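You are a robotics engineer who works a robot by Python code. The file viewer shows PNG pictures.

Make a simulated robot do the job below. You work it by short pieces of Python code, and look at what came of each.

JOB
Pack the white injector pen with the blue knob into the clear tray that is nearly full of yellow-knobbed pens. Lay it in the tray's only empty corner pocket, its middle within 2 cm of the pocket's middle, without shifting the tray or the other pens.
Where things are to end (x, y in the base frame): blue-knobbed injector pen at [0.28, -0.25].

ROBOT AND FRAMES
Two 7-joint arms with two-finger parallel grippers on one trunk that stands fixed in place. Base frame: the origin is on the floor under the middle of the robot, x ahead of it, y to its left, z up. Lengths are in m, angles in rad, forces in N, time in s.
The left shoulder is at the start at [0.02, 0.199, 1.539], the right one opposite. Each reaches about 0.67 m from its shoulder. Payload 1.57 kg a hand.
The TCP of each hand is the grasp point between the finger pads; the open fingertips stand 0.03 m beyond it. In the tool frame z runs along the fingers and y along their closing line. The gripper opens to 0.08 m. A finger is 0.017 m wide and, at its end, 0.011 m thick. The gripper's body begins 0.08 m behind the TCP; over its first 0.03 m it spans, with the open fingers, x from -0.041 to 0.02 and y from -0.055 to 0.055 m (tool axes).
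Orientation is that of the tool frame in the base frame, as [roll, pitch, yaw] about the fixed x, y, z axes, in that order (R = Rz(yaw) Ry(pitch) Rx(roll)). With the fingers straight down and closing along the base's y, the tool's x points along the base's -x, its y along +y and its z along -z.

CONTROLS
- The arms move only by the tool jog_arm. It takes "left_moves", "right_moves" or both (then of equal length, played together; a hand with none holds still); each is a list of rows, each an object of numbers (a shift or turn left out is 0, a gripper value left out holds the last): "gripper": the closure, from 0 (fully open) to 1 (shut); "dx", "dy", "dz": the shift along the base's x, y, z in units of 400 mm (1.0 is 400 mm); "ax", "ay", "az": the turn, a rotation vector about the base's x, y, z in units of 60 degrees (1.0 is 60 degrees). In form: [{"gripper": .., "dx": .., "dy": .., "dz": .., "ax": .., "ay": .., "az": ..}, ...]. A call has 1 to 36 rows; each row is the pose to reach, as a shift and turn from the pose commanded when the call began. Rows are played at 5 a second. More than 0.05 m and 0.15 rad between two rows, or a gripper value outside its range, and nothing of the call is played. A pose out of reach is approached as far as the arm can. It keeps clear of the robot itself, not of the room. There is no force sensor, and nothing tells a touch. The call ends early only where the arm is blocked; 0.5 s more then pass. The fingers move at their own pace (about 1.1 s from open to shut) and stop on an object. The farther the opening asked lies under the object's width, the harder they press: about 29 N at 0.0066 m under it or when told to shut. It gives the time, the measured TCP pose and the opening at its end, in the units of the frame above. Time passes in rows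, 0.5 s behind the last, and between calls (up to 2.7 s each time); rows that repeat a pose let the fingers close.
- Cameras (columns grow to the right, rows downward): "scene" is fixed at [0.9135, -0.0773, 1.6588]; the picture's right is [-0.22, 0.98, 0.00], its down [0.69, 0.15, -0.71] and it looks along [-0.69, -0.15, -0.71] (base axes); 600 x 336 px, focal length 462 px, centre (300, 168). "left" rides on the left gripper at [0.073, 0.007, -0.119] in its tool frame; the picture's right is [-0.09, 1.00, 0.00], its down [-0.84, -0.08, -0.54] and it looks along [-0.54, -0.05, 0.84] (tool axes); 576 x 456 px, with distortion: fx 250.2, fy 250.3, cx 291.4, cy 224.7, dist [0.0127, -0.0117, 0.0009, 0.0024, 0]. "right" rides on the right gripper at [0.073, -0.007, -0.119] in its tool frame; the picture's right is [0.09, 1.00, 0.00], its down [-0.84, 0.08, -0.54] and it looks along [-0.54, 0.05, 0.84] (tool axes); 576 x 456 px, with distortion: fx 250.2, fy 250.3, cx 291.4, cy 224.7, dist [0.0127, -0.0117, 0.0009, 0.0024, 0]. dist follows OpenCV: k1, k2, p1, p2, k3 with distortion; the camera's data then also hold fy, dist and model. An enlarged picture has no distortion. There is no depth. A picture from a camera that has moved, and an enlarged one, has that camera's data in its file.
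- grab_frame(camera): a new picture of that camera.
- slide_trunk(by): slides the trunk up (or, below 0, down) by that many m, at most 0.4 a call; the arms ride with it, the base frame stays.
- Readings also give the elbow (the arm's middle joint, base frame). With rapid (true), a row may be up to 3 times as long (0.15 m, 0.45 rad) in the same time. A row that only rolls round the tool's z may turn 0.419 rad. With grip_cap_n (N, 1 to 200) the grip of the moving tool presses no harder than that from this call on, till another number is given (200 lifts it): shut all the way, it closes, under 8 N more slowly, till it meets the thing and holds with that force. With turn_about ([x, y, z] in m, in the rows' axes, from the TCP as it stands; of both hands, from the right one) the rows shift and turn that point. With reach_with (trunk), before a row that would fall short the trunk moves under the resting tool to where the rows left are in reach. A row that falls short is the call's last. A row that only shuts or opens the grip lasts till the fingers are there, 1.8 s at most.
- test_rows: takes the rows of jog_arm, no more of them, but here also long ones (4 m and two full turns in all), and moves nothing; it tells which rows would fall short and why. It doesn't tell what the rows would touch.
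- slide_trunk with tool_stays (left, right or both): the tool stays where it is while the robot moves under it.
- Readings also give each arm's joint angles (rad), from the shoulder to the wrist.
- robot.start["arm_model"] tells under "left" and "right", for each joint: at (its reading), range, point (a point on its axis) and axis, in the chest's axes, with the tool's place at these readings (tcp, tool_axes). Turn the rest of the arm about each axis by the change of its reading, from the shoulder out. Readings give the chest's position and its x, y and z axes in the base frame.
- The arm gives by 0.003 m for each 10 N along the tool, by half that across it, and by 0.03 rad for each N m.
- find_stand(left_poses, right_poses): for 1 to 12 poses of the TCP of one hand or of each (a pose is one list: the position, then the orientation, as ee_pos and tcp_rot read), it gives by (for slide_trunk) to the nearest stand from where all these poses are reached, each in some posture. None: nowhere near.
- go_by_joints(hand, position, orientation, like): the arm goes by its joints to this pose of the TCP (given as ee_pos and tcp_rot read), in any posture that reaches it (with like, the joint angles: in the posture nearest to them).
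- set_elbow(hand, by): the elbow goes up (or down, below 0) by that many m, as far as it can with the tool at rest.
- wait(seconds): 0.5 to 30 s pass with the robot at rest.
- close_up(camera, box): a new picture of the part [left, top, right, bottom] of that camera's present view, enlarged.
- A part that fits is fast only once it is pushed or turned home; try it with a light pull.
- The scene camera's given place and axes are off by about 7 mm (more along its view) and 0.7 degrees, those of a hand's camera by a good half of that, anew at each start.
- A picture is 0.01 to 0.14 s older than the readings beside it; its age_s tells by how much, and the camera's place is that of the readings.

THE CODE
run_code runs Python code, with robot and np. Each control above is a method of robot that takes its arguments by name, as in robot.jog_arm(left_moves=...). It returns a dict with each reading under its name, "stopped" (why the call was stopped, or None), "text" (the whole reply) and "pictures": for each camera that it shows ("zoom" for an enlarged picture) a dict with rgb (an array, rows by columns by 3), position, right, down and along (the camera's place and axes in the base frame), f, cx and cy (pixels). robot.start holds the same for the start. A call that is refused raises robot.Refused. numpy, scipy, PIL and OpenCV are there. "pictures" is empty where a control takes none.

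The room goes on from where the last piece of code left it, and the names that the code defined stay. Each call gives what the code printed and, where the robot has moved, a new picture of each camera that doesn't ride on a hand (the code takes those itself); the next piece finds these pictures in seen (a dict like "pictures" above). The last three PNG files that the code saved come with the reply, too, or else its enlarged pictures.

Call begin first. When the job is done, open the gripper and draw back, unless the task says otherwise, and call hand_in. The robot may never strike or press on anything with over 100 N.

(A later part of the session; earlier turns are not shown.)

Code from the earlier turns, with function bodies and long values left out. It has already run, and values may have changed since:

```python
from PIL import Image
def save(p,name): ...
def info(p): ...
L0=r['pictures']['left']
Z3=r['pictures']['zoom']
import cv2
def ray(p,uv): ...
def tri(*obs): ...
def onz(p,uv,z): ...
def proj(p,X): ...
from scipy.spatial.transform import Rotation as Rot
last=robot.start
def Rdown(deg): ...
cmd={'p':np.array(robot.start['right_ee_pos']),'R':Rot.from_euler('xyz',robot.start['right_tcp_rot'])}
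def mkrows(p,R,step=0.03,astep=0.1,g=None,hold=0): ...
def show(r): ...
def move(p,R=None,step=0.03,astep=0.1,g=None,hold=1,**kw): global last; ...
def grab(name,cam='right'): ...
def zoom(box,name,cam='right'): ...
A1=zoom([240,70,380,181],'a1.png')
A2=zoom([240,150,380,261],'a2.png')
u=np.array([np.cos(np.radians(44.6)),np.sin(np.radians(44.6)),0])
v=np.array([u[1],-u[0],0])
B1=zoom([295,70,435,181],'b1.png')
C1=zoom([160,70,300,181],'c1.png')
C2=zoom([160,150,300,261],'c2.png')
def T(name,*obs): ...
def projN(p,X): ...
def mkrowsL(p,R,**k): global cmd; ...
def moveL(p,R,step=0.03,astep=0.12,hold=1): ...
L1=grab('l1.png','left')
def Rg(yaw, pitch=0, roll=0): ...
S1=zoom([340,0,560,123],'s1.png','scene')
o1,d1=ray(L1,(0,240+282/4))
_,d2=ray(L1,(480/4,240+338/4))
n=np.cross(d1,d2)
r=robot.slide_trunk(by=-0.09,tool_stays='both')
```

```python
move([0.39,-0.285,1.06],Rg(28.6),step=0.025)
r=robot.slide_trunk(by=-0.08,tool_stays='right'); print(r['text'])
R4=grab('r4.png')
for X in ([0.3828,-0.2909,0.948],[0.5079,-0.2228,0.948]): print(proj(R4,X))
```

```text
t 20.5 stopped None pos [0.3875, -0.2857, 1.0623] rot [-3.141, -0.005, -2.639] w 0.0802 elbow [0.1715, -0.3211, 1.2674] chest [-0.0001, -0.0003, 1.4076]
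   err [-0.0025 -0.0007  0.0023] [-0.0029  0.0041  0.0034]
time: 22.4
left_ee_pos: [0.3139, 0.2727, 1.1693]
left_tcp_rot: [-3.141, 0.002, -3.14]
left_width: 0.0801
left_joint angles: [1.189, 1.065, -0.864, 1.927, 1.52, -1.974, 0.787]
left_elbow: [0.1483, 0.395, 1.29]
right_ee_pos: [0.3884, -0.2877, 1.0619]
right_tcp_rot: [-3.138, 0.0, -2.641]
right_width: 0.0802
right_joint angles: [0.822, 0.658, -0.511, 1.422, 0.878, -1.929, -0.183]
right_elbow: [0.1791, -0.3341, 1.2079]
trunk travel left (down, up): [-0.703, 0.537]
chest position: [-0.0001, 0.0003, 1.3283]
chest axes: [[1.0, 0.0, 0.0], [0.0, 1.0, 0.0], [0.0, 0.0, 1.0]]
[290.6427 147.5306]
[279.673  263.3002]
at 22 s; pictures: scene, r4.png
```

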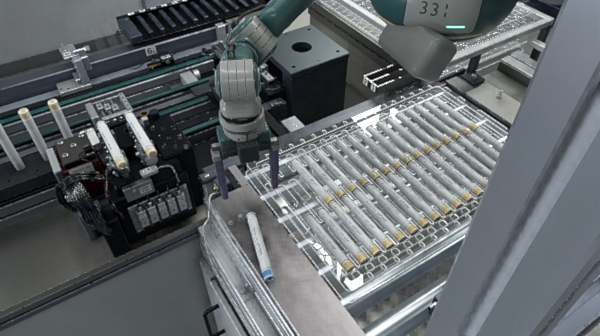

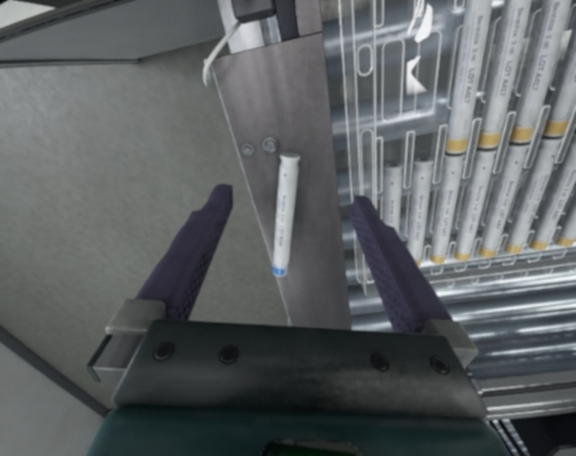

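```python
up=np.array([np.cos(np.radians(28.6)),np.sin(np.radians(28.6)),0]); vp=np.array([up[1],-up[0],0])
def zoomat(Xs,name,margin=15,cam='right'):
    p=robot.grab_frame(camera=cam)['pictures'][cam]
    q=np.array([proj(p,X) for X in Xs]); c=(q.min(0)+q.max(0))/2; s=(q.max(0)-q.min(0))/2+margin
    H,W=np.asarray(p['rgb']).shape[:2]
    h=max(s[1],s[0]*H/W); w=h*W/H
    box=[int(max(0,c[0]-w)),int(max(0,c[1]-h)),int(min(W,c[0]+w)),int(min(H,c[1]+h))]
    return zoom(box,name,cam)
penX=[[0.3828,-0.2909,0.948],[0.5079,-0.2228,0.948]]
P1=zoomat(penX,'p1.png',22)
move(np.array([0.425,-0.268,1.06])+0.045*vp,step=0.02,hold=2)
P2=zoomat(penX,'p2.png',22)
move(np.array([0.425,-0.268,1.06])-0.035*vp,step=0.02,hold=2)
P3=zoomat(penX,'p3.png',22)
```

```text
t 23.6 stopped None pos [0.4448, -0.3092, 1.0614] rot [3.141, -0.001, -2.64] w 0.0802 elbow [0.2235, -0.3047, 1.2516] chest [-0.0001, 0.0003, 1.3286]
   err [-0.0017 -0.0017  0.0014] [0.     0.0012 0.0024]
t 24.9 stopped None pos [0.4056, -0.2412, 1.0619] rot [-3.138, 0.001, -2.64] w 0.0802 elbow [0.2023, -0.3114, 1.2184] chest [-0.0001, 0.0003, 1.3287]
   err [-0.0026 -0.0039  0.0019] [-0.0027 -0.0026  0.0024]
at 25 s; pictures: scene, p1.png, p2.png, p3.png
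```

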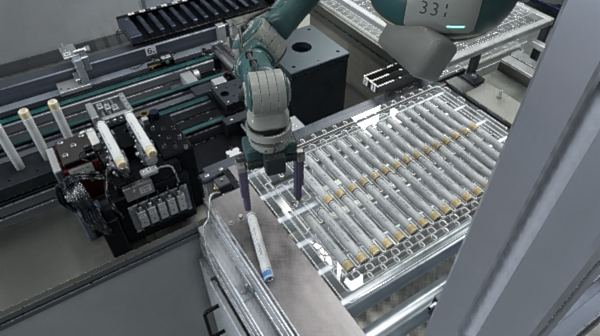

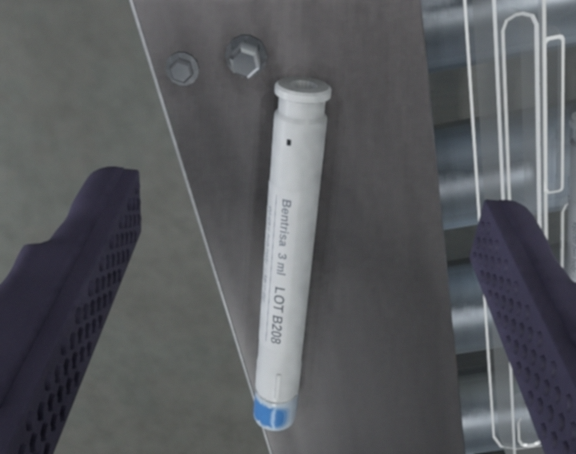

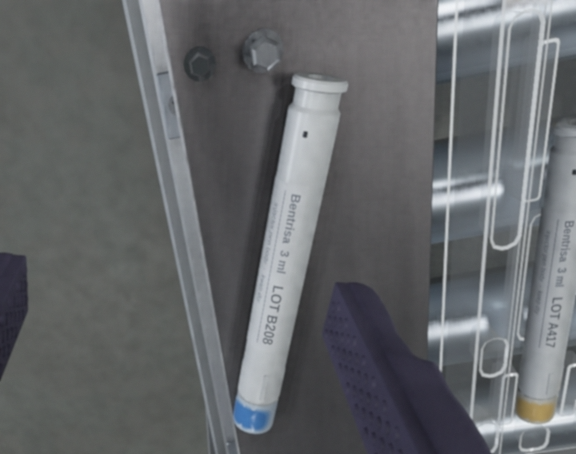

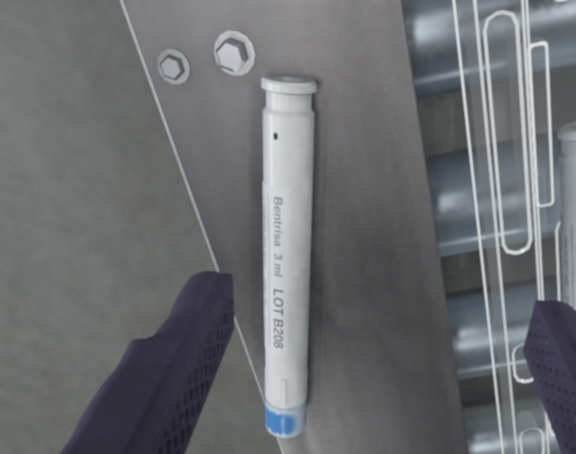

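```python
def Tp(name,*obs):
    X,e=tri(*obs); print(f"{name:14s}",X,'up %.4f vp %.4f'%(X@up,X@vp),'res',np.round(np.array(e)*1000,1)); return X
Tp('dot',(P1,(289,142.5)),(P2,(305,134.5)),(P3,(275.5,136)))
Tp('dot+Z3',(P1,(289,142.5)),(P2,(305,134.5)),(P3,(275.5,136)),(Z3,(191,184.5)))
Tp('cap',(P1,(303,87)),(P2,(320,80)),(P3,(289,81)))
Tp('knob ring',(P1,(274.5,412)),(P2,(254,414)),(P3,(285,419)))
Tp('bolt1',(P1,(244,62)),(P2,(264,53)),(P3,(230,54)))
Tp('bolt1+Z3',(P1,(244,62)),(P2,(264,53)),(P3,(230,54)),(Z3,(121,133)))
Tp('bolt2',(P1,(180,71)),(P2,(200,64)),(P3,(171,68)))
Tp('washer2',(P1,(182,68.5)),(P2,(199,63)),(P3,(173.5,66.5)))
Tp('washer1',(P1,(246,55)),(P2,(262,50)),(P3,(234,53)))
Tp('oval3 top',(P1,(520,14)),(P3,(502,12)))
Tp('oval3 top all',(P1,(520,14)),(P3,(502,12)),(A2,(79,208)),(C2,(133,186)))
Tp('oval3 top AC',(A2,(79,208)),(C2,(133,186)))
Tp('rib0m top',(P1,(556,37)),(P2,(551,39)),(P3,(539,43)))
Tp('rib0m all',(P1,(556,37)),(P2,(551,39)),(P3,(539,43)),(A2,(131,234)))
F1=zoom([200,165,260,212],'f1.png'); F2=zoom([335,175,395,222],'f2.png'); 
print(info(F1),info(F2),last['right_ee_pos'],last['right_tcp_rot'])
SF=zoom([225,150,325,225],'sf.png','scene')
```

```text
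dot            [ 0.4049 -0.2831  0.9588] up 0.2200 vp 0.4424 res [0.8 0.5 0.7]
dot+Z3         [ 0.4041 -0.2843  0.9611] up 0.2187 vp 0.4430 res [1.4 0.4 1.4 2.6]
cap            [ 0.3891 -0.2881  0.9501] up 0.2037 vp 0.4392 res [0.7 0.4 0.5]
knob ring      [ 0.5127 -0.2199  0.9532] up 0.3448 vp 0.4385 res [1.  1.5 0.8]
bolt1          [ 0.3932 -0.3085  0.9493] up 0.1975 vp 0.4590 res [0.8 0.5 0.4]
bolt1+Z3       [ 0.3927 -0.3093  0.9501] up 0.1967 vp 0.4596 res [1.5 0.4 1.  2.6]
bolt2          [ 0.4083 -0.3238  0.947 ] up 0.2035 vp 0.4798 res [0.5 0.6 0.8]
washer2        [ 0.4085 -0.3238  0.9433] up 0.2036 vp 0.4799 res [0.7 0.6 0.7]
washer1        [ 0.3932 -0.3084  0.942 ] up 0.1976 vp 0.4590 res [0.8 0.4 0.8]
oval3 top      [ 0.3323 -0.2386  0.9339] up 0.1775 vp 0.3686 res [0.3 0.3]
oval3 top all  [ 0.3321 -0.2385  0.9328] up 0.1774 vp 0.3684 res [0.4 0.3 0.5 0.4]
oval3 top AC   [ 0.3307 -0.2392  0.9352] up 0.1758 vp 0.3683 res [0.2 0.2]
rib0m top      [ 0.3312 -0.218   0.919 ] up 0.1864 vp 0.3500 res [1.  0.7 0.6]
rib0m all      [ 0.3313 -0.2184  0.9201] up 0.1863 vp 0.3504 res [1.  0.8 0.5 0.1]
{'position': [0.3461, -0.2795, 1.1824], 'right': [-0.5592, 0.829, -0.003], 'down': [0.6962, 0.4716, 0.5412], 'along': [0.4501, 0.3005, -0.8409], 'f': 2400.0, 'cx': 877.7, 'cy': 574.2, 'age_s': 0.027} {'position': [0.3461, -0.2795, 1.1824], 'right': [-0.5592, 0.829, -0.003], 'down': [0.6962, 0.4716, 0.5412], 'along': [0.4501, 0.3005, -0.8409], 'f': 2420.6, 'cx': -421.4, 'cy': 480.5, 'age_s': 0.027} [0.4056, -0.2412, 1.0619] [-3.138, 0.001, -2.64]
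at 25 s; pictures: f1.png, f2.png, sf.png
```

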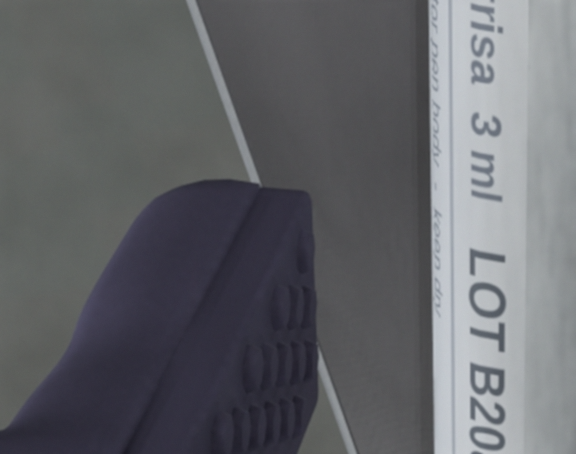

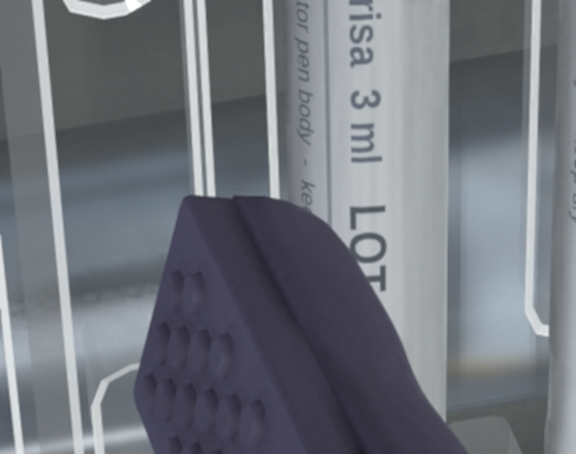

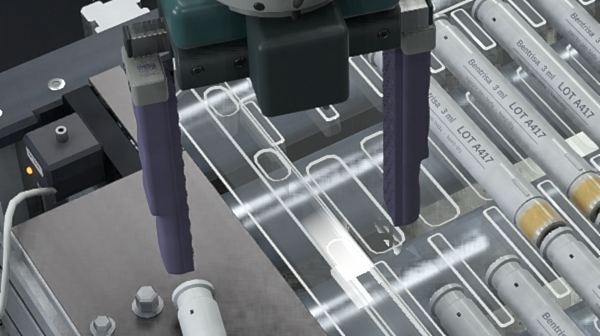

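```python
Rt=Rot.from_euler('xyz',last['right_tcp_rot']).as_matrix(); pt=np.array(last['right_ee_pos'])
def tipsolve(a,b,w,Rt,pt):
    o,d1=ray(*a); _,d2=ray(*b)
    o=Rt.T@(o-pt); d1=Rt.T@d1; d2=Rt.T@d2
    s,res,_,_=np.linalg.lstsq(np.stack([-d1,d2],1),np.array([0,w,0]),rcond=None)
    return o,o+s[0]*d1,o+s[1]*d2
print(tipsolve((F1,(309,192)),(F2,(186,197)),0.0802,Rt,pt))
print('dimple',tipsolve((F1,(305,250)),(F2,(192,292)),0.0802,Rt,pt))
print('far corner',tipsolve((F1,(320,385)),(F2,(134,392)),0.0802,Rt,pt))
# pen diameter
for p,a,b,X in ((P3,(263,150),(313,150),[0.408,-0.279,0.951]),(P1,(272,150),(324,155),[0.408,-0.279,0.951])):
    o,d1=ray(p,a);_,d2=ray(p,b); print('dia',np.arccos(d1@d2)*np.linalg.norm(np.array(X)-o))
# pen silhouette centre lines
for z in (0.949,0.951,0.953):
  print(z)
  for p,a,b in ((P1,(299,130),(277.5,385)),(P2,(312,125),(258.5,390)),(P3,(288.5,125),(286,390))):
    Xa=onz(p,a,z);Xb=onz(p,b,z);print('  ',Xa@up,Xa@vp,Xb@up,Xb@vp,np.degrees(np.arctan2(*(Xb-Xa)[1::-1])))
```

```text
(array([ 0.0705, -0.0054, -0.1206]), array([ 0.0015, -0.0374,  0.0293]), array([0.0014, 0.0428, 0.0292]))
dimple (array([ 0.0705, -0.0054, -0.1206]), array([-0.0008, -0.037 ,  0.0253]), array([-0.0032,  0.0431,  0.0241]))
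far corner (array([ 0.0705, -0.0054, -0.1206]), array([-0.0138, -0.0374,  0.0304]), array([-0.0146,  0.0428,  0.0299]))
dia 0.017724866170254882
dia 0.017983055590053146
0.949
   0.21898447840195176 0.4384681399649406 0.33381148682478085 0.43739069354419946 29.13760279698099
   0.21827269058531415 0.4387822550954798 0.3327205258124044 0.43849417108869065 28.744222587000554
   0.2184885083516934 0.4396619068334738 0.33250142270142985 0.43904972885365584 28.907639513342904
0.951
   0.21823208811741654 0.43851545572886835 0.332072610213589 0.43744726572067655 29.137602796980985
   0.21786196152944473 0.4392386591386786 0.3313167569714844 0.43895307477619994 28.74422258700054
   0.21807365852435429 0.43941691614651485 0.331109598458069 0.43880998390774073 28.907639513342897
0.953
   0.21747969783288126 0.4385627714927961 0.3303337336023972 0.43750383789715364 29.13760279698097
   0.21745123247357537 0.43969506318187734 0.3299129881305643 0.4394119784637093 28.744222587000547
   0.2176588086970152 0.43917192545955586 0.32971777421470827 0.4385702389618256 28.907639513342897
at 25 s; pictures: none, as the robot has not moved
```

```python
def camR(p): return np.stack([p['right'],p['down'],p['along']],1)
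TIPC=camR(F1).T@(Rt@np.array([-0.0768,0.0081,0.1503]))
TOOLC=camR(F1).T@Rt
def tipnow(p): return np.array(p['position'])+camR(p)@TIPC
def state(name=None):
    r=robot.grab_frame(camera='right'); p=r['pictures']['right']
    if name: save(p,name)
    t=tipnow(p); Rm=camR(p)@TOOLC
    print('tip',t,'up %.4f vp %.4f | u %.4f v %.4f'%(t@up,t@vp,t@u,t@v),'zaxis',Rm[:,2],'yaw %.2f'%np.degrees(np.arctan2(-Rm[1,0],-Rm[0,0])),r.get('right_ee_pos'),r.get('right_width'))
    return p,t
p,t=state()
goal=0.2775*up+0.439*vp+np.array([0,0,0.978])
print(goal, robot.test_rows(right_moves=mkrows(cmd['p']+goal-t-np.array([0,0,0.035]),Rg(28.8)))['text'])
move(cmd['p']+goal-t,Rg(28.8),step=0.012,g=0.5,hold=4)
p,t=state('r5.png')
```

```text
tip [ 0.4099 -0.2359  1.0321] up 0.2470 vp 0.4033 | u 0.1263 v 0.4558 zaxis [ 0.0026 -0.0027 -1.    ] yaw 28.74 None None
[ 0.4538 -0.2526  0.978 ] every row is in reach
t 27.0 stopped None pos [0.4506, -0.2566, 1.008] rot [-3.14, 0.001, -2.64] w 0.04 elbow [0.231, -0.2687, 1.2348] chest [-0.0001, 0.0003, 1.3287]
   err [-0.0015 -0.0026  0.0021] [-0.0009 -0.0016 -0.0011]
tip [ 0.4546 -0.2526  0.9771] up 0.2782 vp 0.4394 | u 0.1463 v 0.4990 zaxis [ 0.0015 -0.0032 -0.9999] yaw 28.71 None None
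at 27 s; pictures: scene, r5.png
```

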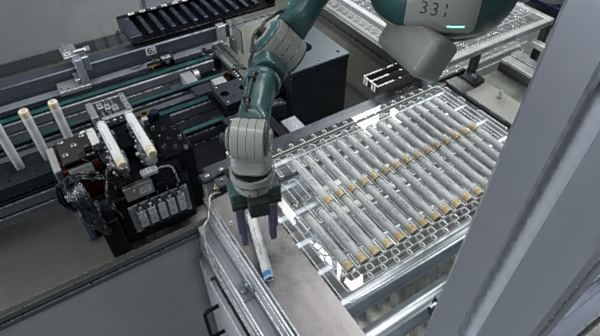

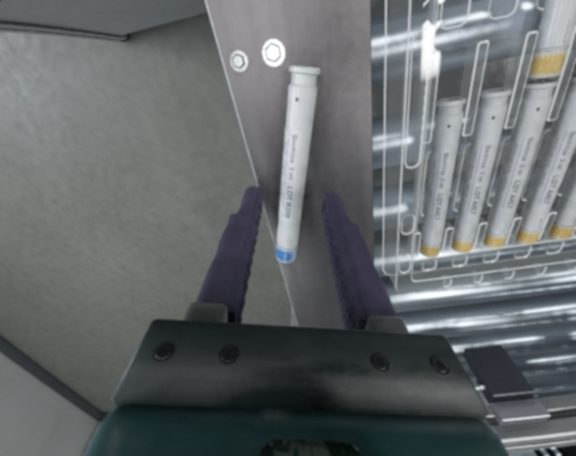

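```python
P4=zoom([200,30,400,275],'p4.png')
print(np.asarray(P4['rgb']).shape)
P5=zoom([222,30,342,125],'p5.png')
SF=zoom([215,180,315,290],'sf.png','scene')
```

```text
(454, 576, 3)
at 27 s; pictures: p4.png, p5.png, sf.png
```

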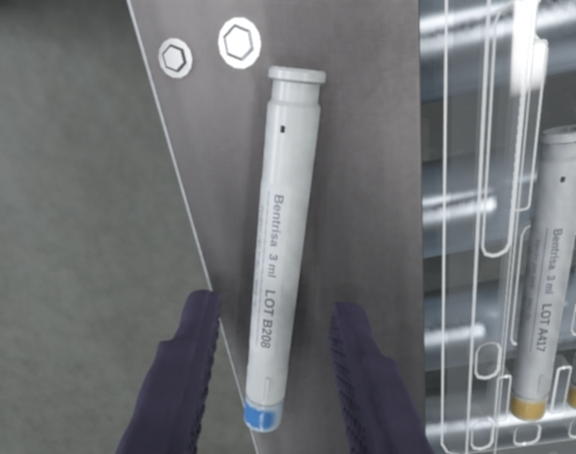

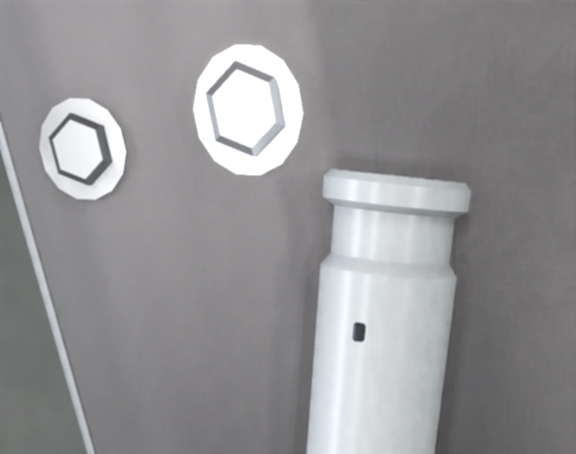

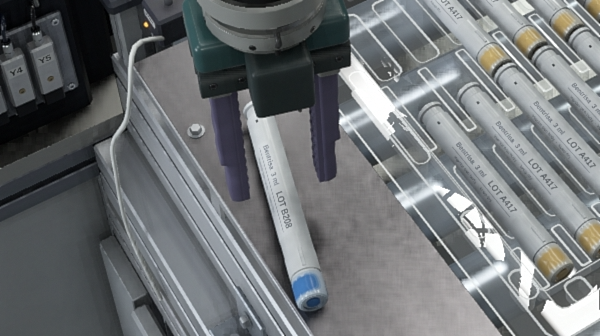

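```python
Tp('dot',(P1,(289,142.5)),(P2,(305,134.5)),(P3,(275.5,136)),(P5,(359,332)))
Tp('dot 1,5',(P1,(289,142.5)),(P5,(359,332)))
Tp('dot 2,5',(P2,(305,134.5)),(P5,(359,332)))
Tp('washer1',(P1,(246,55)),(P2,(262,50)),(P3,(234,53)),(P5,(248,110)))
Tp('washer2',(P1,(182,68.5)),(P2,(199,63)),(P3,(173.5,66.5)),(P5,(83,149)))
Tp('knob ring',(P1,(274.5,412)),(P2,(254,414)),(P3,(285,419)),(P4,(263,413)))
for z in (0.949,0.951,0.953):
    Xa=onz(P4,(292.5,120),z);Xb=onz(P4,(266,390),z);print('  ',Xa@up,Xa@vp,Xb@up,Xb@vp,np.degrees(np.arctan2(*(Xb-Xa)[1::-1])), onz(P4,(298,68),z)@up,onz(P4,(261.5,425),z)@up)
o,d1=ray(P5,(316,330));_,d2=ray(P5,(449,340)); print('dia',np.arccos(d1@d2)*np.linalg.norm(np.array([0.403,-0.281,0.951])-o))
print(tipsolve((P4,(220,293)),(P4,(334,303)),0.040,Rt:=camR(P4)@TOOLC,tipnow(P4)))
```

```text
dot            [ 0.4046 -0.2834  0.9596] up 0.2196 vp 0.4425 res [0.9 0.5 0.7 0.5]
dot 1,5        [ 0.404  -0.2834  0.9609] up 0.2190 vp 0.4422 res [0.6 0.6]
dot 2,5        [ 0.4045 -0.2838  0.9595] up 0.2193 vp 0.4428 res [0.1 0.1]
washer1        [ 0.3929 -0.3085  0.943 ] up 0.1973 vp 0.4590 res [0.9 0.4 0.8 0.4]
washer2        [ 0.4082 -0.3239  0.9441] up 0.2034 vp 0.4798 res [0.7 0.5 0.8 0.3]
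knob ring      [ 0.5124 -0.2202  0.953 ] up 0.3445 vp 0.4386 res [1.3 1.1 1.2 1.2]
   0.21713421117563886 0.4393706663109717 0.33212160677965524 0.43860614351485877 28.980939875031897 0.20199957620562062 0.35398414164659264
   0.2169585236732055 0.43945722169193846 0.33065682291394816 0.4387012697791901 28.980939875031897 0.20199355949881523 0.35227426209852075
   0.2167828361707722 0.43954377707290526 0.32919203904824107 0.43879639604352133 28.980939875031904 0.2019875427920099 0.35056438255044897
dia 0.01771259821544014
(array([ 0.0768, -0.0081, -0.1503]), array([ 0.0083, -0.0201, -0.0021]), array([ 0.0081,  0.0199, -0.0022]))
at 27 s; pictures: none, as the robot has not moved
```

```python
p,t=state()
goal=0.2772*up+0.439*vp+np.array([0,0,0.955])
move(cmd['p']+goal-t,Rg(29.0),step=0.006,hold=2)
p,t=state()
goal[2]=0.947
move(cmd['p']+goal-t,step=0.003,hold=2)
p,t=state('r6.png')
P6=zoom([220,130,370,250],'p6.png')
SF=zoom([215,200,315,290],'sf.png','scene')
```

```text
tip [ 0.4546 -0.2526  0.9771] up 0.2782 vp 0.4394 | u 0.1463 v 0.4990 zaxis [ 0.0015 -0.0032 -0.9999] yaw 28.71 None None
t 28.3 stopped None pos [0.4492, -0.257, 0.9851] rot [-3.139, -0.001, -2.63] w 0.04 elbow [0.2299, -0.2635, 1.2264] chest [-0.0001, 0.0003, 1.3287]
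   err [-0.0018 -0.0029  0.0013] [-0.0028 -0.0004  0.0054]
tip [ 0.4524 -0.2513  0.9551] up 0.2769 vp 0.4372 | u 0.1456 v 0.4966 zaxis [ 0.0014 -0.0027 -1.    ] yaw 29.26 None None
t 29.4 stopped None pos [0.4503, -0.2569, 0.9767] rot [-3.139, -0.001, -2.63] w 0.04 elbow [0.2325, -0.2544, 1.2329] chest [-0.0001, 0.0003, 1.3287]
   err [-0.0019 -0.0013  0.001 ] [-0.0028 -0.0004  0.0054]
tip [ 0.453  -0.2531  0.9464] up 0.2766 vp 0.4391 | u 0.1448 v 0.4983 zaxis [ 0.0026 -0.0023 -1.    ] yaw 29.28 None None
at 29 s; pictures: scene, r6.png, p6.png, sf.png
```

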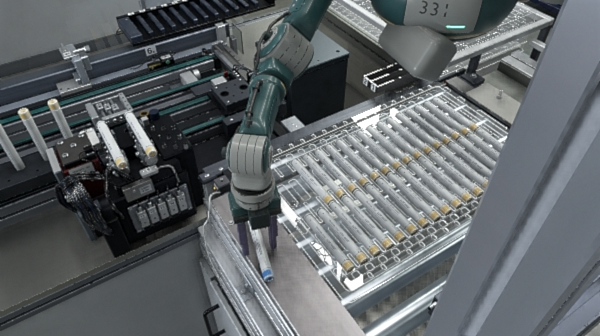

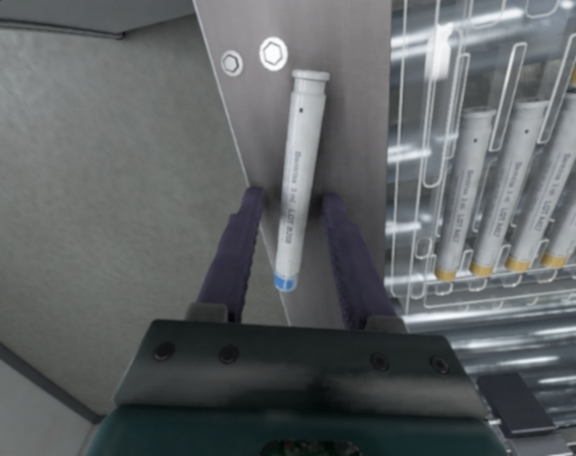

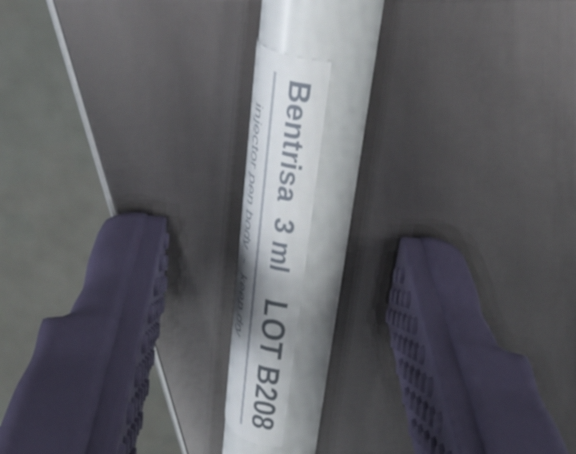

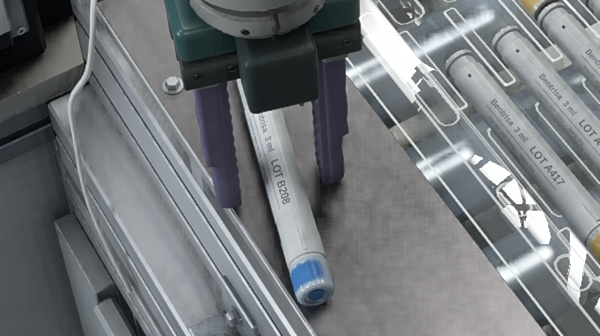

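```python
for uv in ((319,40),(295.5,230),(271,440)):
    X=onz(P6,uv,0.9517); print(X@up,X@vp)
print(tipsolve((P6,(168,217)),(P6,(400,238)),0.040,camR(P6)@TOOLC,tipnow(P6)))
move(cmd['p']-0.0013*vp,hold=2)
p,t=state()
move(cmd['p'],g=1.0,hold=8,grip_cap_n=12)
p,t=state('r7.png')
P7=zoom([220,130,370,250],'p7.png')
```

```text
0.23552376163525957 0.43765844017195216
0.266747053184365 0.43757528318400496
0.31115923648897276 0.43717488217138883
(array([ 0.0768, -0.0081, -0.1503]), array([ 0.0084, -0.02  , -0.0013]), array([ 0.0081,  0.02  , -0.0014]))
t 30.1 stopped None pos [0.4503, -0.257, 0.9767] rot [-3.139, 0.0, -2.631] w 0.04 elbow [0.2325, -0.2544, 1.2329] chest [-0.0001, 0.0003, 1.3287]
   err [-0.0013 -0.0026  0.001 ] [-0.0023 -0.0013  0.0044]
tip [ 0.4529 -0.2532  0.9465] up 0.2765 vp 0.4391 | u 0.1447 v 0.4983 zaxis [ 0.0027 -0.0021 -1.    ] yaw 29.27 None None
t 33.7 stopped None pos [0.4515, -0.2578, 0.9778] rot [-3.139, -0.002, -2.631] w 0.0178 elbow [0.2324, -0.257, 1.2309] chest [-0.0001, 0.0003, 1.3287]
   err [-0.0001 -0.0034  0.0021] [-0.0032  0.0005  0.0044]
tip [ 0.4536 -0.2523  0.9476] up 0.2775 vp 0.4386 | u 0.1459 v 0.4981 zaxis [-0.0008 -0.0013 -1.    ] yaw 29.29 None None
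at 34 s; pictures: scene, r7.png, p7.png
```

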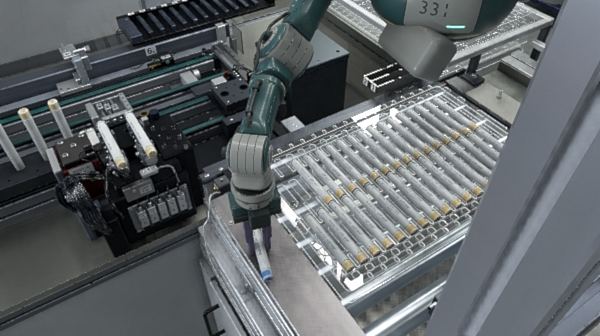

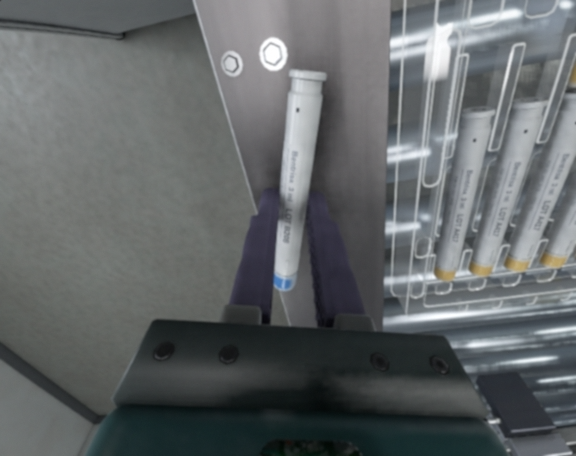

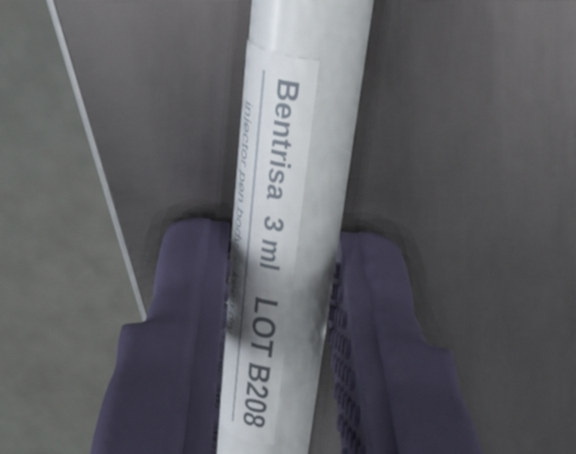

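```python
move(cmd['p']+np.array([0,0,0.015]),step=0.004,hold=1)
p,t=state()
move(cmd['p']+np.array([0,0,0.04])-0.01*vp,step=0.01,hold=2)
p,t=state('r8.png')
P8=zoom([200,60,400,300],'p8.png')
SF=zoom([215,170,315,280],'sf.png','scene')
```

```text
t 34.9 stopped None pos [0.4488, -0.257, 0.9916] rot [-3.139, 0.0, -2.63] w 0.0178 elbow [0.2289, -0.267, 1.2268] chest [-0.0001, 0.0003, 1.3287]
   err [-0.0028 -0.0026  0.0009] [-0.0023 -0.0013  0.0054]
tip [ 0.4529 -0.2528  0.9627] up 0.2766 vp 0.4387 | u 0.1449 v 0.4980 zaxis [ 0.0042 -0.0021 -1.    ] yaw 29.28 None None
t 36.3 stopped None pos [0.4438, -0.249, 1.0311] rot [-3.141, 0.0, -2.631] w 0.0178 elbow [0.2274, -0.2808, 1.2326] chest [-0.0001, 0.0003, 1.3287]
   err [-0.003  -0.0033  0.0004] [-0.0005 -0.0003  0.0044]
tip [ 0.4469 -0.2448  1.0008] up 0.2752 vp 0.4289 | u 0.1463 v 0.4881 zaxis [ 0.     -0.0021 -1.    ] yaw 29.19 None None
at 36 s; pictures: scene, r8.png, p8.png, sf.png
```

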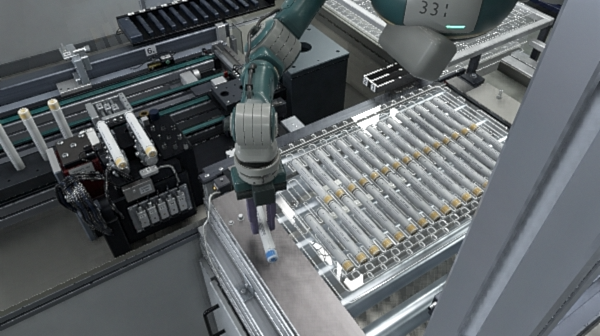

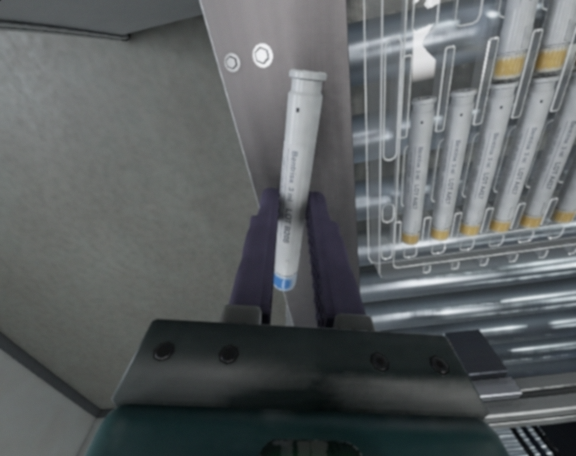

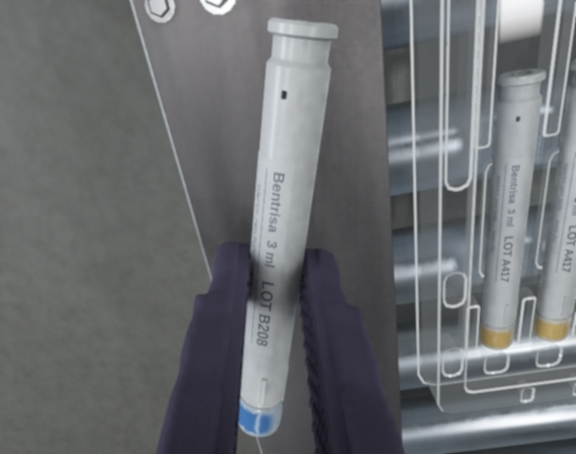

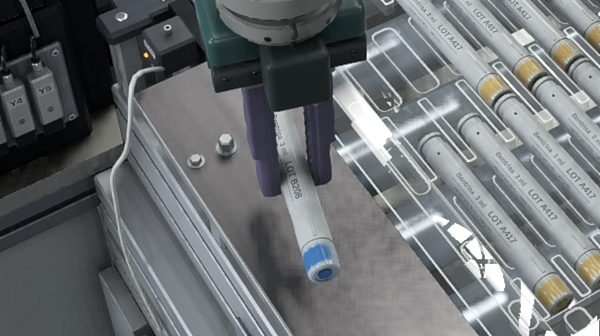

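```python
move([0.36,-0.25,1.05],Rg(38),step=0.015,hold=1)
r=robot.slide_trunk(by=0.08,tool_stays='right'); print(r['right_ee_pos'],r['left_ee_pos'],r['stopped'])
move([0.30,-0.245,1.05],Rg(44.6),step=0.015,hold=1)
r=robot.slide_trunk(by=0.08,tool_stays='both'); print(r['text'])
Rp=Rg(44.6,0,30)
for z in (0.99,0.9285):
    pc=0.0355*u+0.3705*v+np.array([0,0,z])
    print(robot.test_rows(right_moves=mkrows(pc-0.0252*Rp.as_matrix()[:,2],Rp))['text'])
p,t=state('r9.png')
```

```text
t 38.1 stopped None pos [0.357, -0.2535, 1.0505] rot [3.141, 0.001, -2.478] w 0.0178 elbow [0.1666, -0.3589, 1.2226] chest [0.0003, 0.0003, 1.3292]
   err [-0.003  -0.0035  0.0005] [ 0.0011 -0.0004  0.0004]
[0.3586, -0.2515, 1.0518] [0.3131, 0.2719, 1.2497] None
t 41.4 stopped None pos [0.2969, -0.2476, 1.0516] rot [3.141, 0.002, -2.36] w 0.0178 elbow [0.1167, -0.3801, 1.2799] chest [-0.0001, -0.0005, 1.4077]
   err [-0.0031 -0.0026  0.0016] [ 0.0018 -0.001   0.0032]
time: 43.4
left_ee_pos: [0.3129, 0.2719, 1.2492]
left_tcp_rot: [-3.141, 0.0, -3.141]
left_width: 0.0801
left_joint angles: [0.976, 1.098, -0.955, 1.943, 1.354, -1.731, 0.745]
left_elbow: [0.137, 0.4035, 1.4252]
right_ee_pos: [0.2972, -0.2475, 1.0512]
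right_tcp_rot: [3.141, 0.0, -2.36]
right_width: 0.0178
right_joint angles: [0.463, 0.794, -0.939, 1.576, 0.862, -1.319, -0.154]
right_elbow: [0.1135, -0.354, 1.3338]
trunk travel left (down, up): [-0.863, 0.377]
chest position: [0.0011, 0.0005, 1.4882]
chest axes: [[1.0, 0.0, 0.0], [0.0, 1.0, 0.0], [0.0, 0.0, 1.0]]
every row is in reach
every row is in reach
tip [ 0.2986 -0.243   1.0193] up 0.1459 vp 0.3563 | u 0.0420 v 0.3827 zaxis [ 0.0036 -0.0005 -1.    ] yaw 44.78 None None
at 43 s; pictures: scene, r9.png
```

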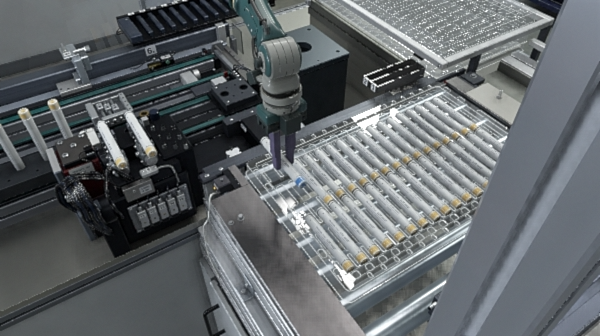

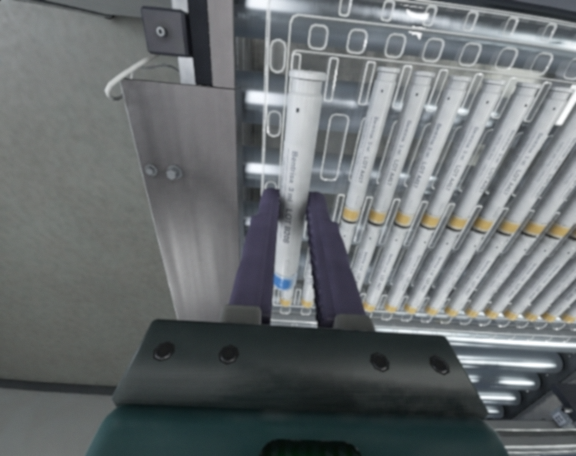

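```python
def intool(p,uv,zt):
    o,d=ray(p,uv); Rm=camR(p)@TOOLC; t=tipnow(p); o=Rm.T@(o-t); d=Rm.T@d
    return o+d*(zt-o[2])/d[2]
for uv in ((303.5,20),(298,95),(288,190),(262,400),(259.5,428)): print(intool(P8,uv,-0.0045))
PEN0=np.array([0.0,0,-0.0045])
def penpose(p):
    Rm=camR(p)@TOOLC; t=tipnow(p)
    for nm,x in (('cap',0.075),('mid',0),('knob',-0.075)):
        X=t+Rm@(PEN0+np.array([x,0,0])); print('   pen',nm,'u %.4f v %.4f z %.4f'%(X@u,X@v,X[2]))
    return t+Rm@PEN0
off=tipnow(p)-(cmd['p']+0.03*cmd['R'].as_matrix()[:,2]); print('off',off)
Rp=Rg(44.9,0,30)
pc=0.0355*u+0.3705*v+np.array([0,0,0.975])
move(pc-0.0255*Rp.as_matrix()[:,2]-off+np.array([0,0,0.02]),Rp,step=0.01,astep=0.06,hold=1)
move(cmd['p']-np.array([0,0,0.02]),step=0.007,hold=2)
p,t=state('r10.png'); penpose(p)
Q1=zoom([200,20,440,210],'q1.png')
Q2=zoom([200,150,440,340],'q2.png')
```

```text
[ 0.0747  0.0003 -0.0045]
[ 0.0567  0.0011 -0.0045]
[ 0.0292  0.0013 -0.0045]
[-0.0602  0.0002 -0.0045]
[-0.0767  0.0005 -0.0045]
off [-0.0014  0.002  -0.0007]
t 45.6 stopped None pos [0.2761, -0.2338, 1.0186] rot [-2.616, -0.001, -2.353] w 0.0178 elbow [0.0837, -0.3234, 1.291] chest [0.0011, 0.0005, 1.4882]
   err [-0.0017 -0.002   0.0009] [-0.0021 -0.0007  0.0049]
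t 46.7 stopped None pos [0.2765, -0.2337, 0.9997] rot [-2.618, -0.001, -2.352] w 0.0178 elbow [0.0861, -0.3187, 1.2895] chest [0.0011, 0.0005, 1.4882]
   err [-0.0013 -0.0019  0.002 ] [-0.0007  0.0007  0.0059]
tip [ 0.2893 -0.2409  0.9731] up 0.1387 vp 0.3500 | u 0.0369 v 0.3747 zaxis [ 0.3561 -0.3522 -0.8656] yaw 45.24 None None
   pen cap u -0.0381 v 0.3732 z 0.9769
   pen mid u 0.0369 v 0.3724 z 0.9770
   pen knob u 0.1118 v 0.3716 z 0.9770
at 47 s; pictures: scene, r10.png, q1.png, q2.png
```

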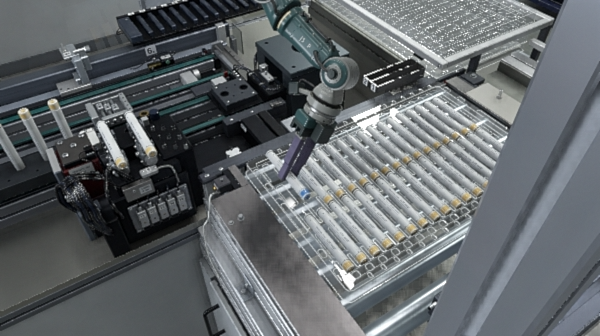

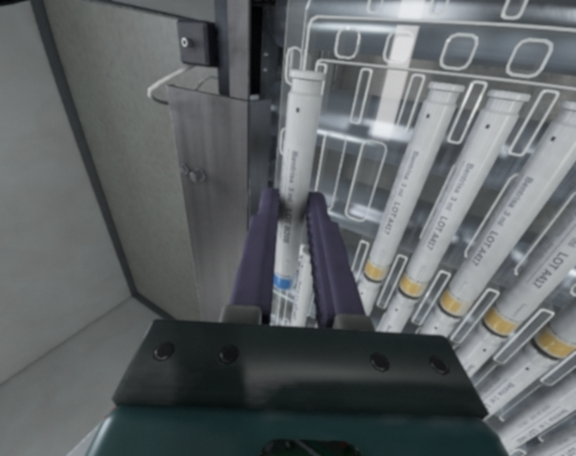

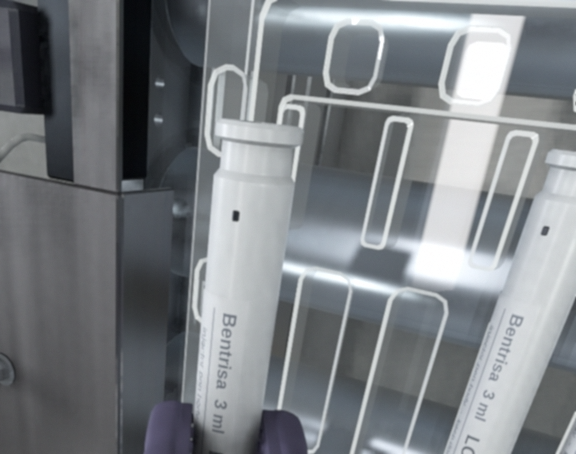

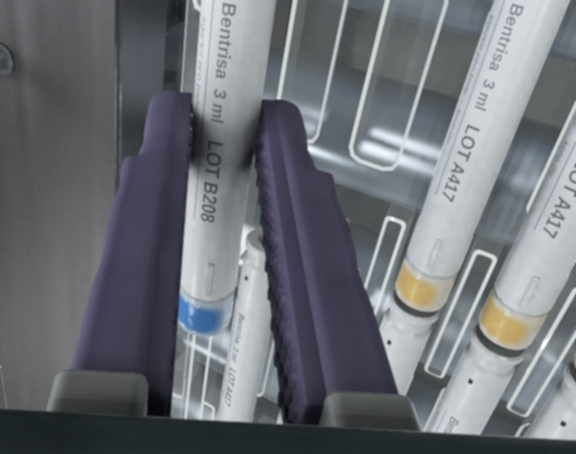

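```python
from scipy.optimize import least_squares
def W(a,b,z): return a*u+b*v+np.array([0,0,z])
FE={'rib0t':[(A1,(156,101)),(B1,(184,128)),(C1,(155,68))],
'rib1t':[(A1,(288,115)),(B1,(311,140)),(C1,(292,79))],
'rib1b':[(A1,(272,257)),(B1,(281,277)),(C1,(299,225))],
'rib2t':[(A1,(419,127)),(B1,(437,152)),(C1,(426,92))],
'rib2b':[(A1,(395,268)),(B1,(400,288)),(C1,(426,236))],
'fl1t':[(A1,(205,286)),(B1,(202,306)),(C1,(247,259))],
'fl2t':[(A1,(320,296)),(B1,(314,315)),(C1,(367,268))],
'fl2b':[(A2,(292,194)),(C2,(367,173))],
'ov1t':[(A1,(88,64)),(B1,(131,92)),(C1,(63,26))],
'p3dot':[(A1,(459.5,226)),(B1,(473.5,248)),(C1,(475,194))],
'rm3t':[(A2,(338,249)),(C2,(416,228))],
'n3dot':[(A2,(354.5,395)),(C2,(449,377))]}
FX={k:tri(*o)[0] for k,o in FE.items()}
def fit(obs):
    def f(d): return np.concatenate([proj(p,FX[k]+d)-np.array(uv) for k,p,uv in obs])
    s=least_squares(f,np.zeros(3),x_scale=0.001); d=s.x
    print('tray offset u %.4f v %.4f z %.4f'%(d@u,d@v,d[2]),'res',s.fun.round(1)); return d
obs=[('rib1t',Q1,(399,118)),('rib1b',Q1,(373,247)),('rib2t',Q1,(522,133)),('rib2b',Q1,(485,267)),('fl1t',Q1,(327,271)),('fl2t',Q1,(420,290)),('ov1t',Q1,(229,66)),('p3dot',Q1,(545,231)),('fl2b',Q2,(376,168)),('rm3t',Q2,(397,218)),('n3dot',Q2,(389,342))]
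for k,p_,uv in obs: print(k,proj(p_,FX[k]).round(1),uv)
dd=fit(obs)
```

```text
rib1t [407.4 120.8] (399, 118)
rib1b [378.7 248.4] (373, 247)
rib2t [531.5 134.8] (522, 133)
rib2b [489.6 270.6] (485, 267)
fl1t [332.8 272.4] (327, 271)
fl2t [428.1 292.9] (420, 290)
ov1t [236.2  68.8] (229, 66)
p3dot [552.8 233.1] (545, 231)
fl2b [375.1 167.8] (376, 168)
rm3t [401.7 222.5] (397, 218)
n3dot [394.2 345.1] (389, 342)
tray offset u -0.0003 v 0.0019 z 0.0001 res [ 1.6  0.6 -0.3 -0.9  1.7 -0.6 -2.3  1.1  0.4 -0.8  2.2  0.5  1.1  0.8
 -0.1 -0.6 -5.8 -2.6 -0.3  1.9  0.5  0.5]
at 47 s; pictures: none, as the robot has not moved
```

```python
print('my dot',intool(P8,(284,95),-0.0125))
X=onz(A2,(161.5,383),0.9283); print('near1 dot',X@u,X@v)
X=onz(A2,(258.5,390),0.9283); print('near2 dot',X@u,X@v)
X=onz(A1,(459.5,226),0.9283); print('pen3 dot',X@u,X@v)
pm=penpose(p)
goal=W(0.0345,0.3725,0.950)
move(cmd['p']+goal-pm,Rg(44.7,0,30),step=0.005,hold=2)
p,t=state('r11.png'); pm=penpose(p)
Q3=zoom([220,30,460,220],'q3.png')
Q4=zoom([220,160,460,350],'q4.png')
```

```text
my dot [ 0.0574 -0.0031 -0.0125]
near1 dot 0.131249648512441 0.37553323282709883
near2 dot 0.131192629914447 0.34440155684165
pen3 dot -0.021408210347119202 0.3136202181685334
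   pen cap u -0.0381 v 0.3732 z 0.9769
   pen mid u 0.0369 v 0.3724 z 0.9770
   pen knob u 0.1118 v 0.3716 z 0.9770
t 48.4 stopped None pos [0.2745, -0.2361, 0.9736] rot [-2.618, 0.001, -2.362] w 0.0178 elbow [0.0829, -0.3021, 1.2803] chest [0.0011, 0.0005, 1.4882]
   err [-0.0017 -0.0026  0.0029] [ 0.0007 -0.0007 -0.0006]
tip [ 0.286  -0.2424  0.9459] up 0.1350 vp 0.3497 | u 0.0334 v 0.3734 zaxis [ 0.3536 -0.3537 -0.8659] yaw 44.76 None None
   pen cap u -0.0416 v 0.3713 z 0.9496
   pen mid u 0.0334 v 0.3711 z 0.9498
   pen knob u 0.1084 v 0.3709 z 0.9500
at 48 s; pictures: scene, r11.png, q3.png, q4.png
```

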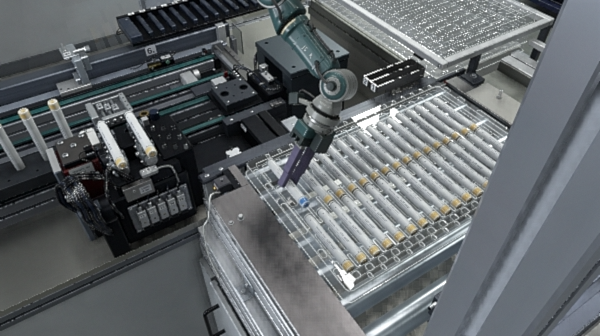

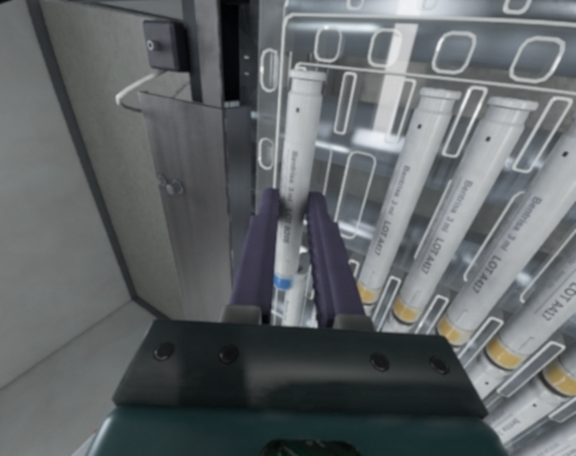

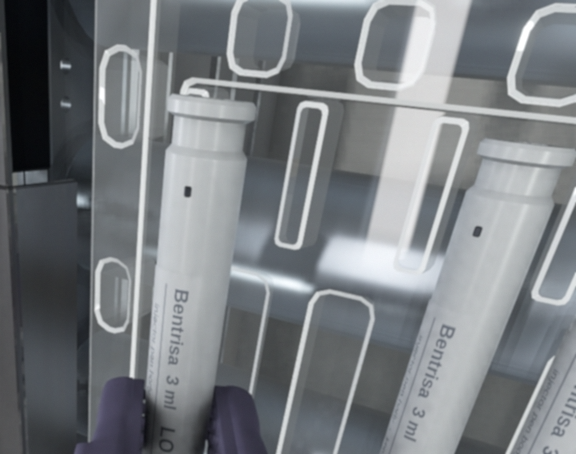

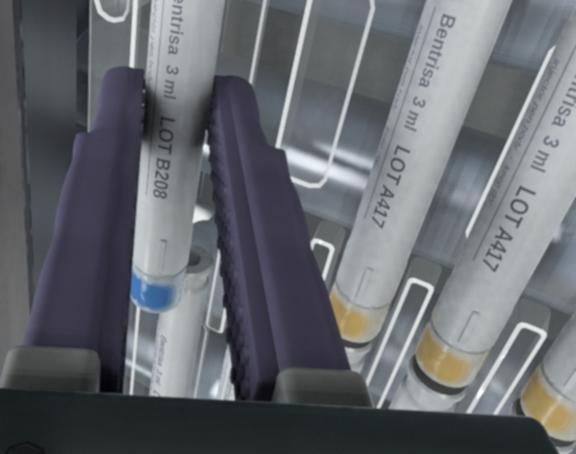

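```python
FX['ov1b']=tri((A1,(86,169)),(B1,(121,194)),(C1,(80,135)))[0]
FX['ov2t']=tri((A1,(83,296)),(B1,(98,317)),(C1,(98,266)))[0]
FX['ov2b']=tri((A1,(81,380)),(B1,(92,399)),(C1,(110,353)))[0]
obs=[('rib1t',Q3,(313,103)),('rib1b',Q3,(288,247)),('rib2t',Q3,(452,119)),('fl2t',Q3,(343,292)),('ov1t',Q3,(121,46)),('ov1b',Q3,(117,146)),('ov2t',Q3,(113,259)),('ov2b',Q3,(112,331)),('p3dot',Q3,(477,231.5)),('rm3t',Q4,(324,241))]
dd=fit(obs)
goal=W(0.0348,0.3706,0.937)+dd
print('goal',goal@u,goal@v,goal[2])
move(cmd['p']+goal-pm,step=0.003,hold=2)
p,t=state('r12.png'); pm=penpose(p)
Q5=zoom([220,30,460,220],'q5.png')
SF=zoom([255,150,335,220],'sf.png','scene')
```

```text
tray offset u -0.0007 v 0.0012 z -0.0003 res [ 0.4  0.7 -0.5 -1.5 -0.7 -0.1  2.2  1.   0.6  1.  -0.1 -0.5  1.7  0.3
 -3.3 -0.7 -0.3 -0.8  0.1  0.8]
goal 0.034072926886690745 0.37176241553639566 0.9367253566865757
t 49.9 stopped None pos [0.2753, -0.2353, 0.9596] rot [-2.618, 0.001, -2.362] w 0.0178 elbow [0.0853, -0.292, 1.276] chest [0.0011, 0.0005, 1.4882]
   err [-0.0018 -0.0018  0.0019] [ 0.0007 -0.0007 -0.0006]
tip [ 0.2879 -0.2424  0.9314] up 0.1368 vp 0.3506 | u 0.0348 v 0.3747 zaxis [ 0.354  -0.3553 -0.8652] yaw 44.74 None None
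   pen cap u -0.0402 v 0.3727 z 0.9352
   pen mid u 0.0348 v 0.3725 z 0.9353
   pen knob u 0.1098 v 0.3723 z 0.9354
at 50 s; pictures: scene, r12.png, q5.png, sf.png
```

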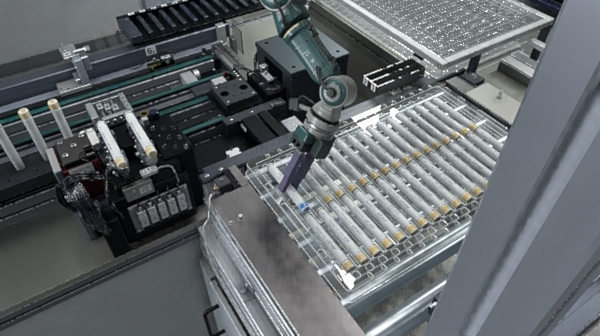

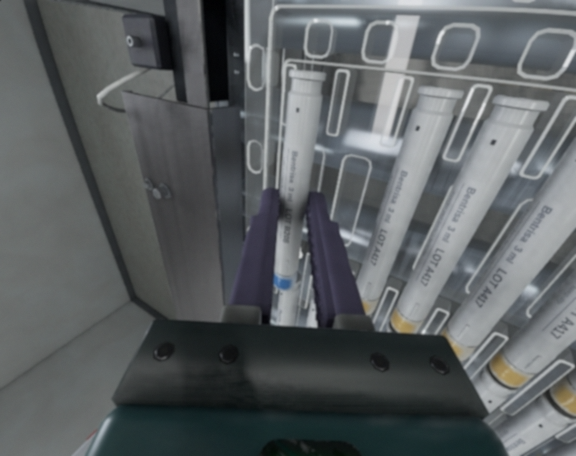

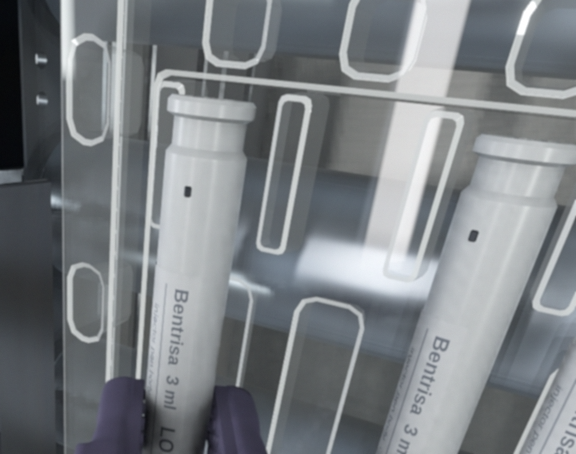

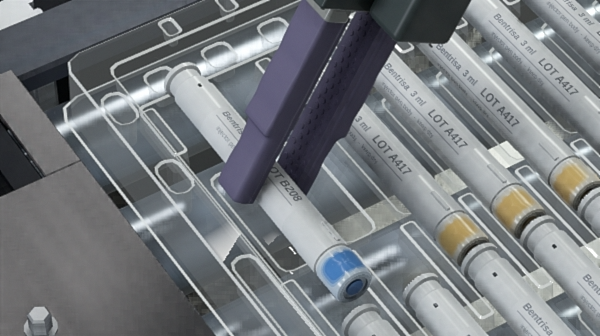

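```python
obs=[('rib1t',Q5,(296,97)),('rib1b',Q5,(269,252)),('rib2t',Q5,(446,114)),('fl2t',Q5,(331,299)),('ov1t',Q5,(89,35)),('ov1b',Q5,(87,143)),('ov2t',Q5,(84,264)),('ov2b',Q5,(87,340)),('p3dot',Q5,(473,236))]
dd=fit(obs)
goal=W(0.0348,0.3706,0.9288)+dd
print('goal',goal@u,goal@v,goal[2])
move(cmd['p']+goal-pm,step=0.002,hold=2)
p,t=state('r13.png'); pm=penpose(p)
Q6=zoom([220,30,460,220],'q6.png')
SF=zoom([255,150,335,220],'sf.png','scene')
```

```text
tray offset u -0.0003 v 0.0021 z -0.0012 res [ 0.1  0.3  1.2 -1.7 -1.1 -0.8  2.1  1.9  0.3  1.2 -0.5 -0.2  3.3  0.6
 -4.8 -0.2 -0.4 -0.7]
goal 0.03451416785782751 0.37268275408109663 0.9276304127701845
t 51.2 stopped None pos [0.2756, -0.2366, 0.9515] rot [-2.618, 0.001, -2.362] w 0.0178 elbow [0.0875, -0.289, 1.277] chest [0.0011, 0.0005, 1.4882]
   err [-0.0014 -0.0027  0.0015] [ 0.0007 -0.0007 -0.0006]
tip [ 0.2889 -0.2438  0.9247] up 0.1370 vp 0.3523 | u 0.0346 v 0.3764 zaxis [ 0.3531 -0.3545 -0.8658] yaw 44.72 None None
   pen cap u -0.0405 v 0.3743 z 0.9285
   pen mid u 0.0345 v 0.3742 z 0.9286
   pen knob u 0.1095 v 0.3740 z 0.9288
at 51 s; pictures: scene, r13.png, q6.png, sf.png
```

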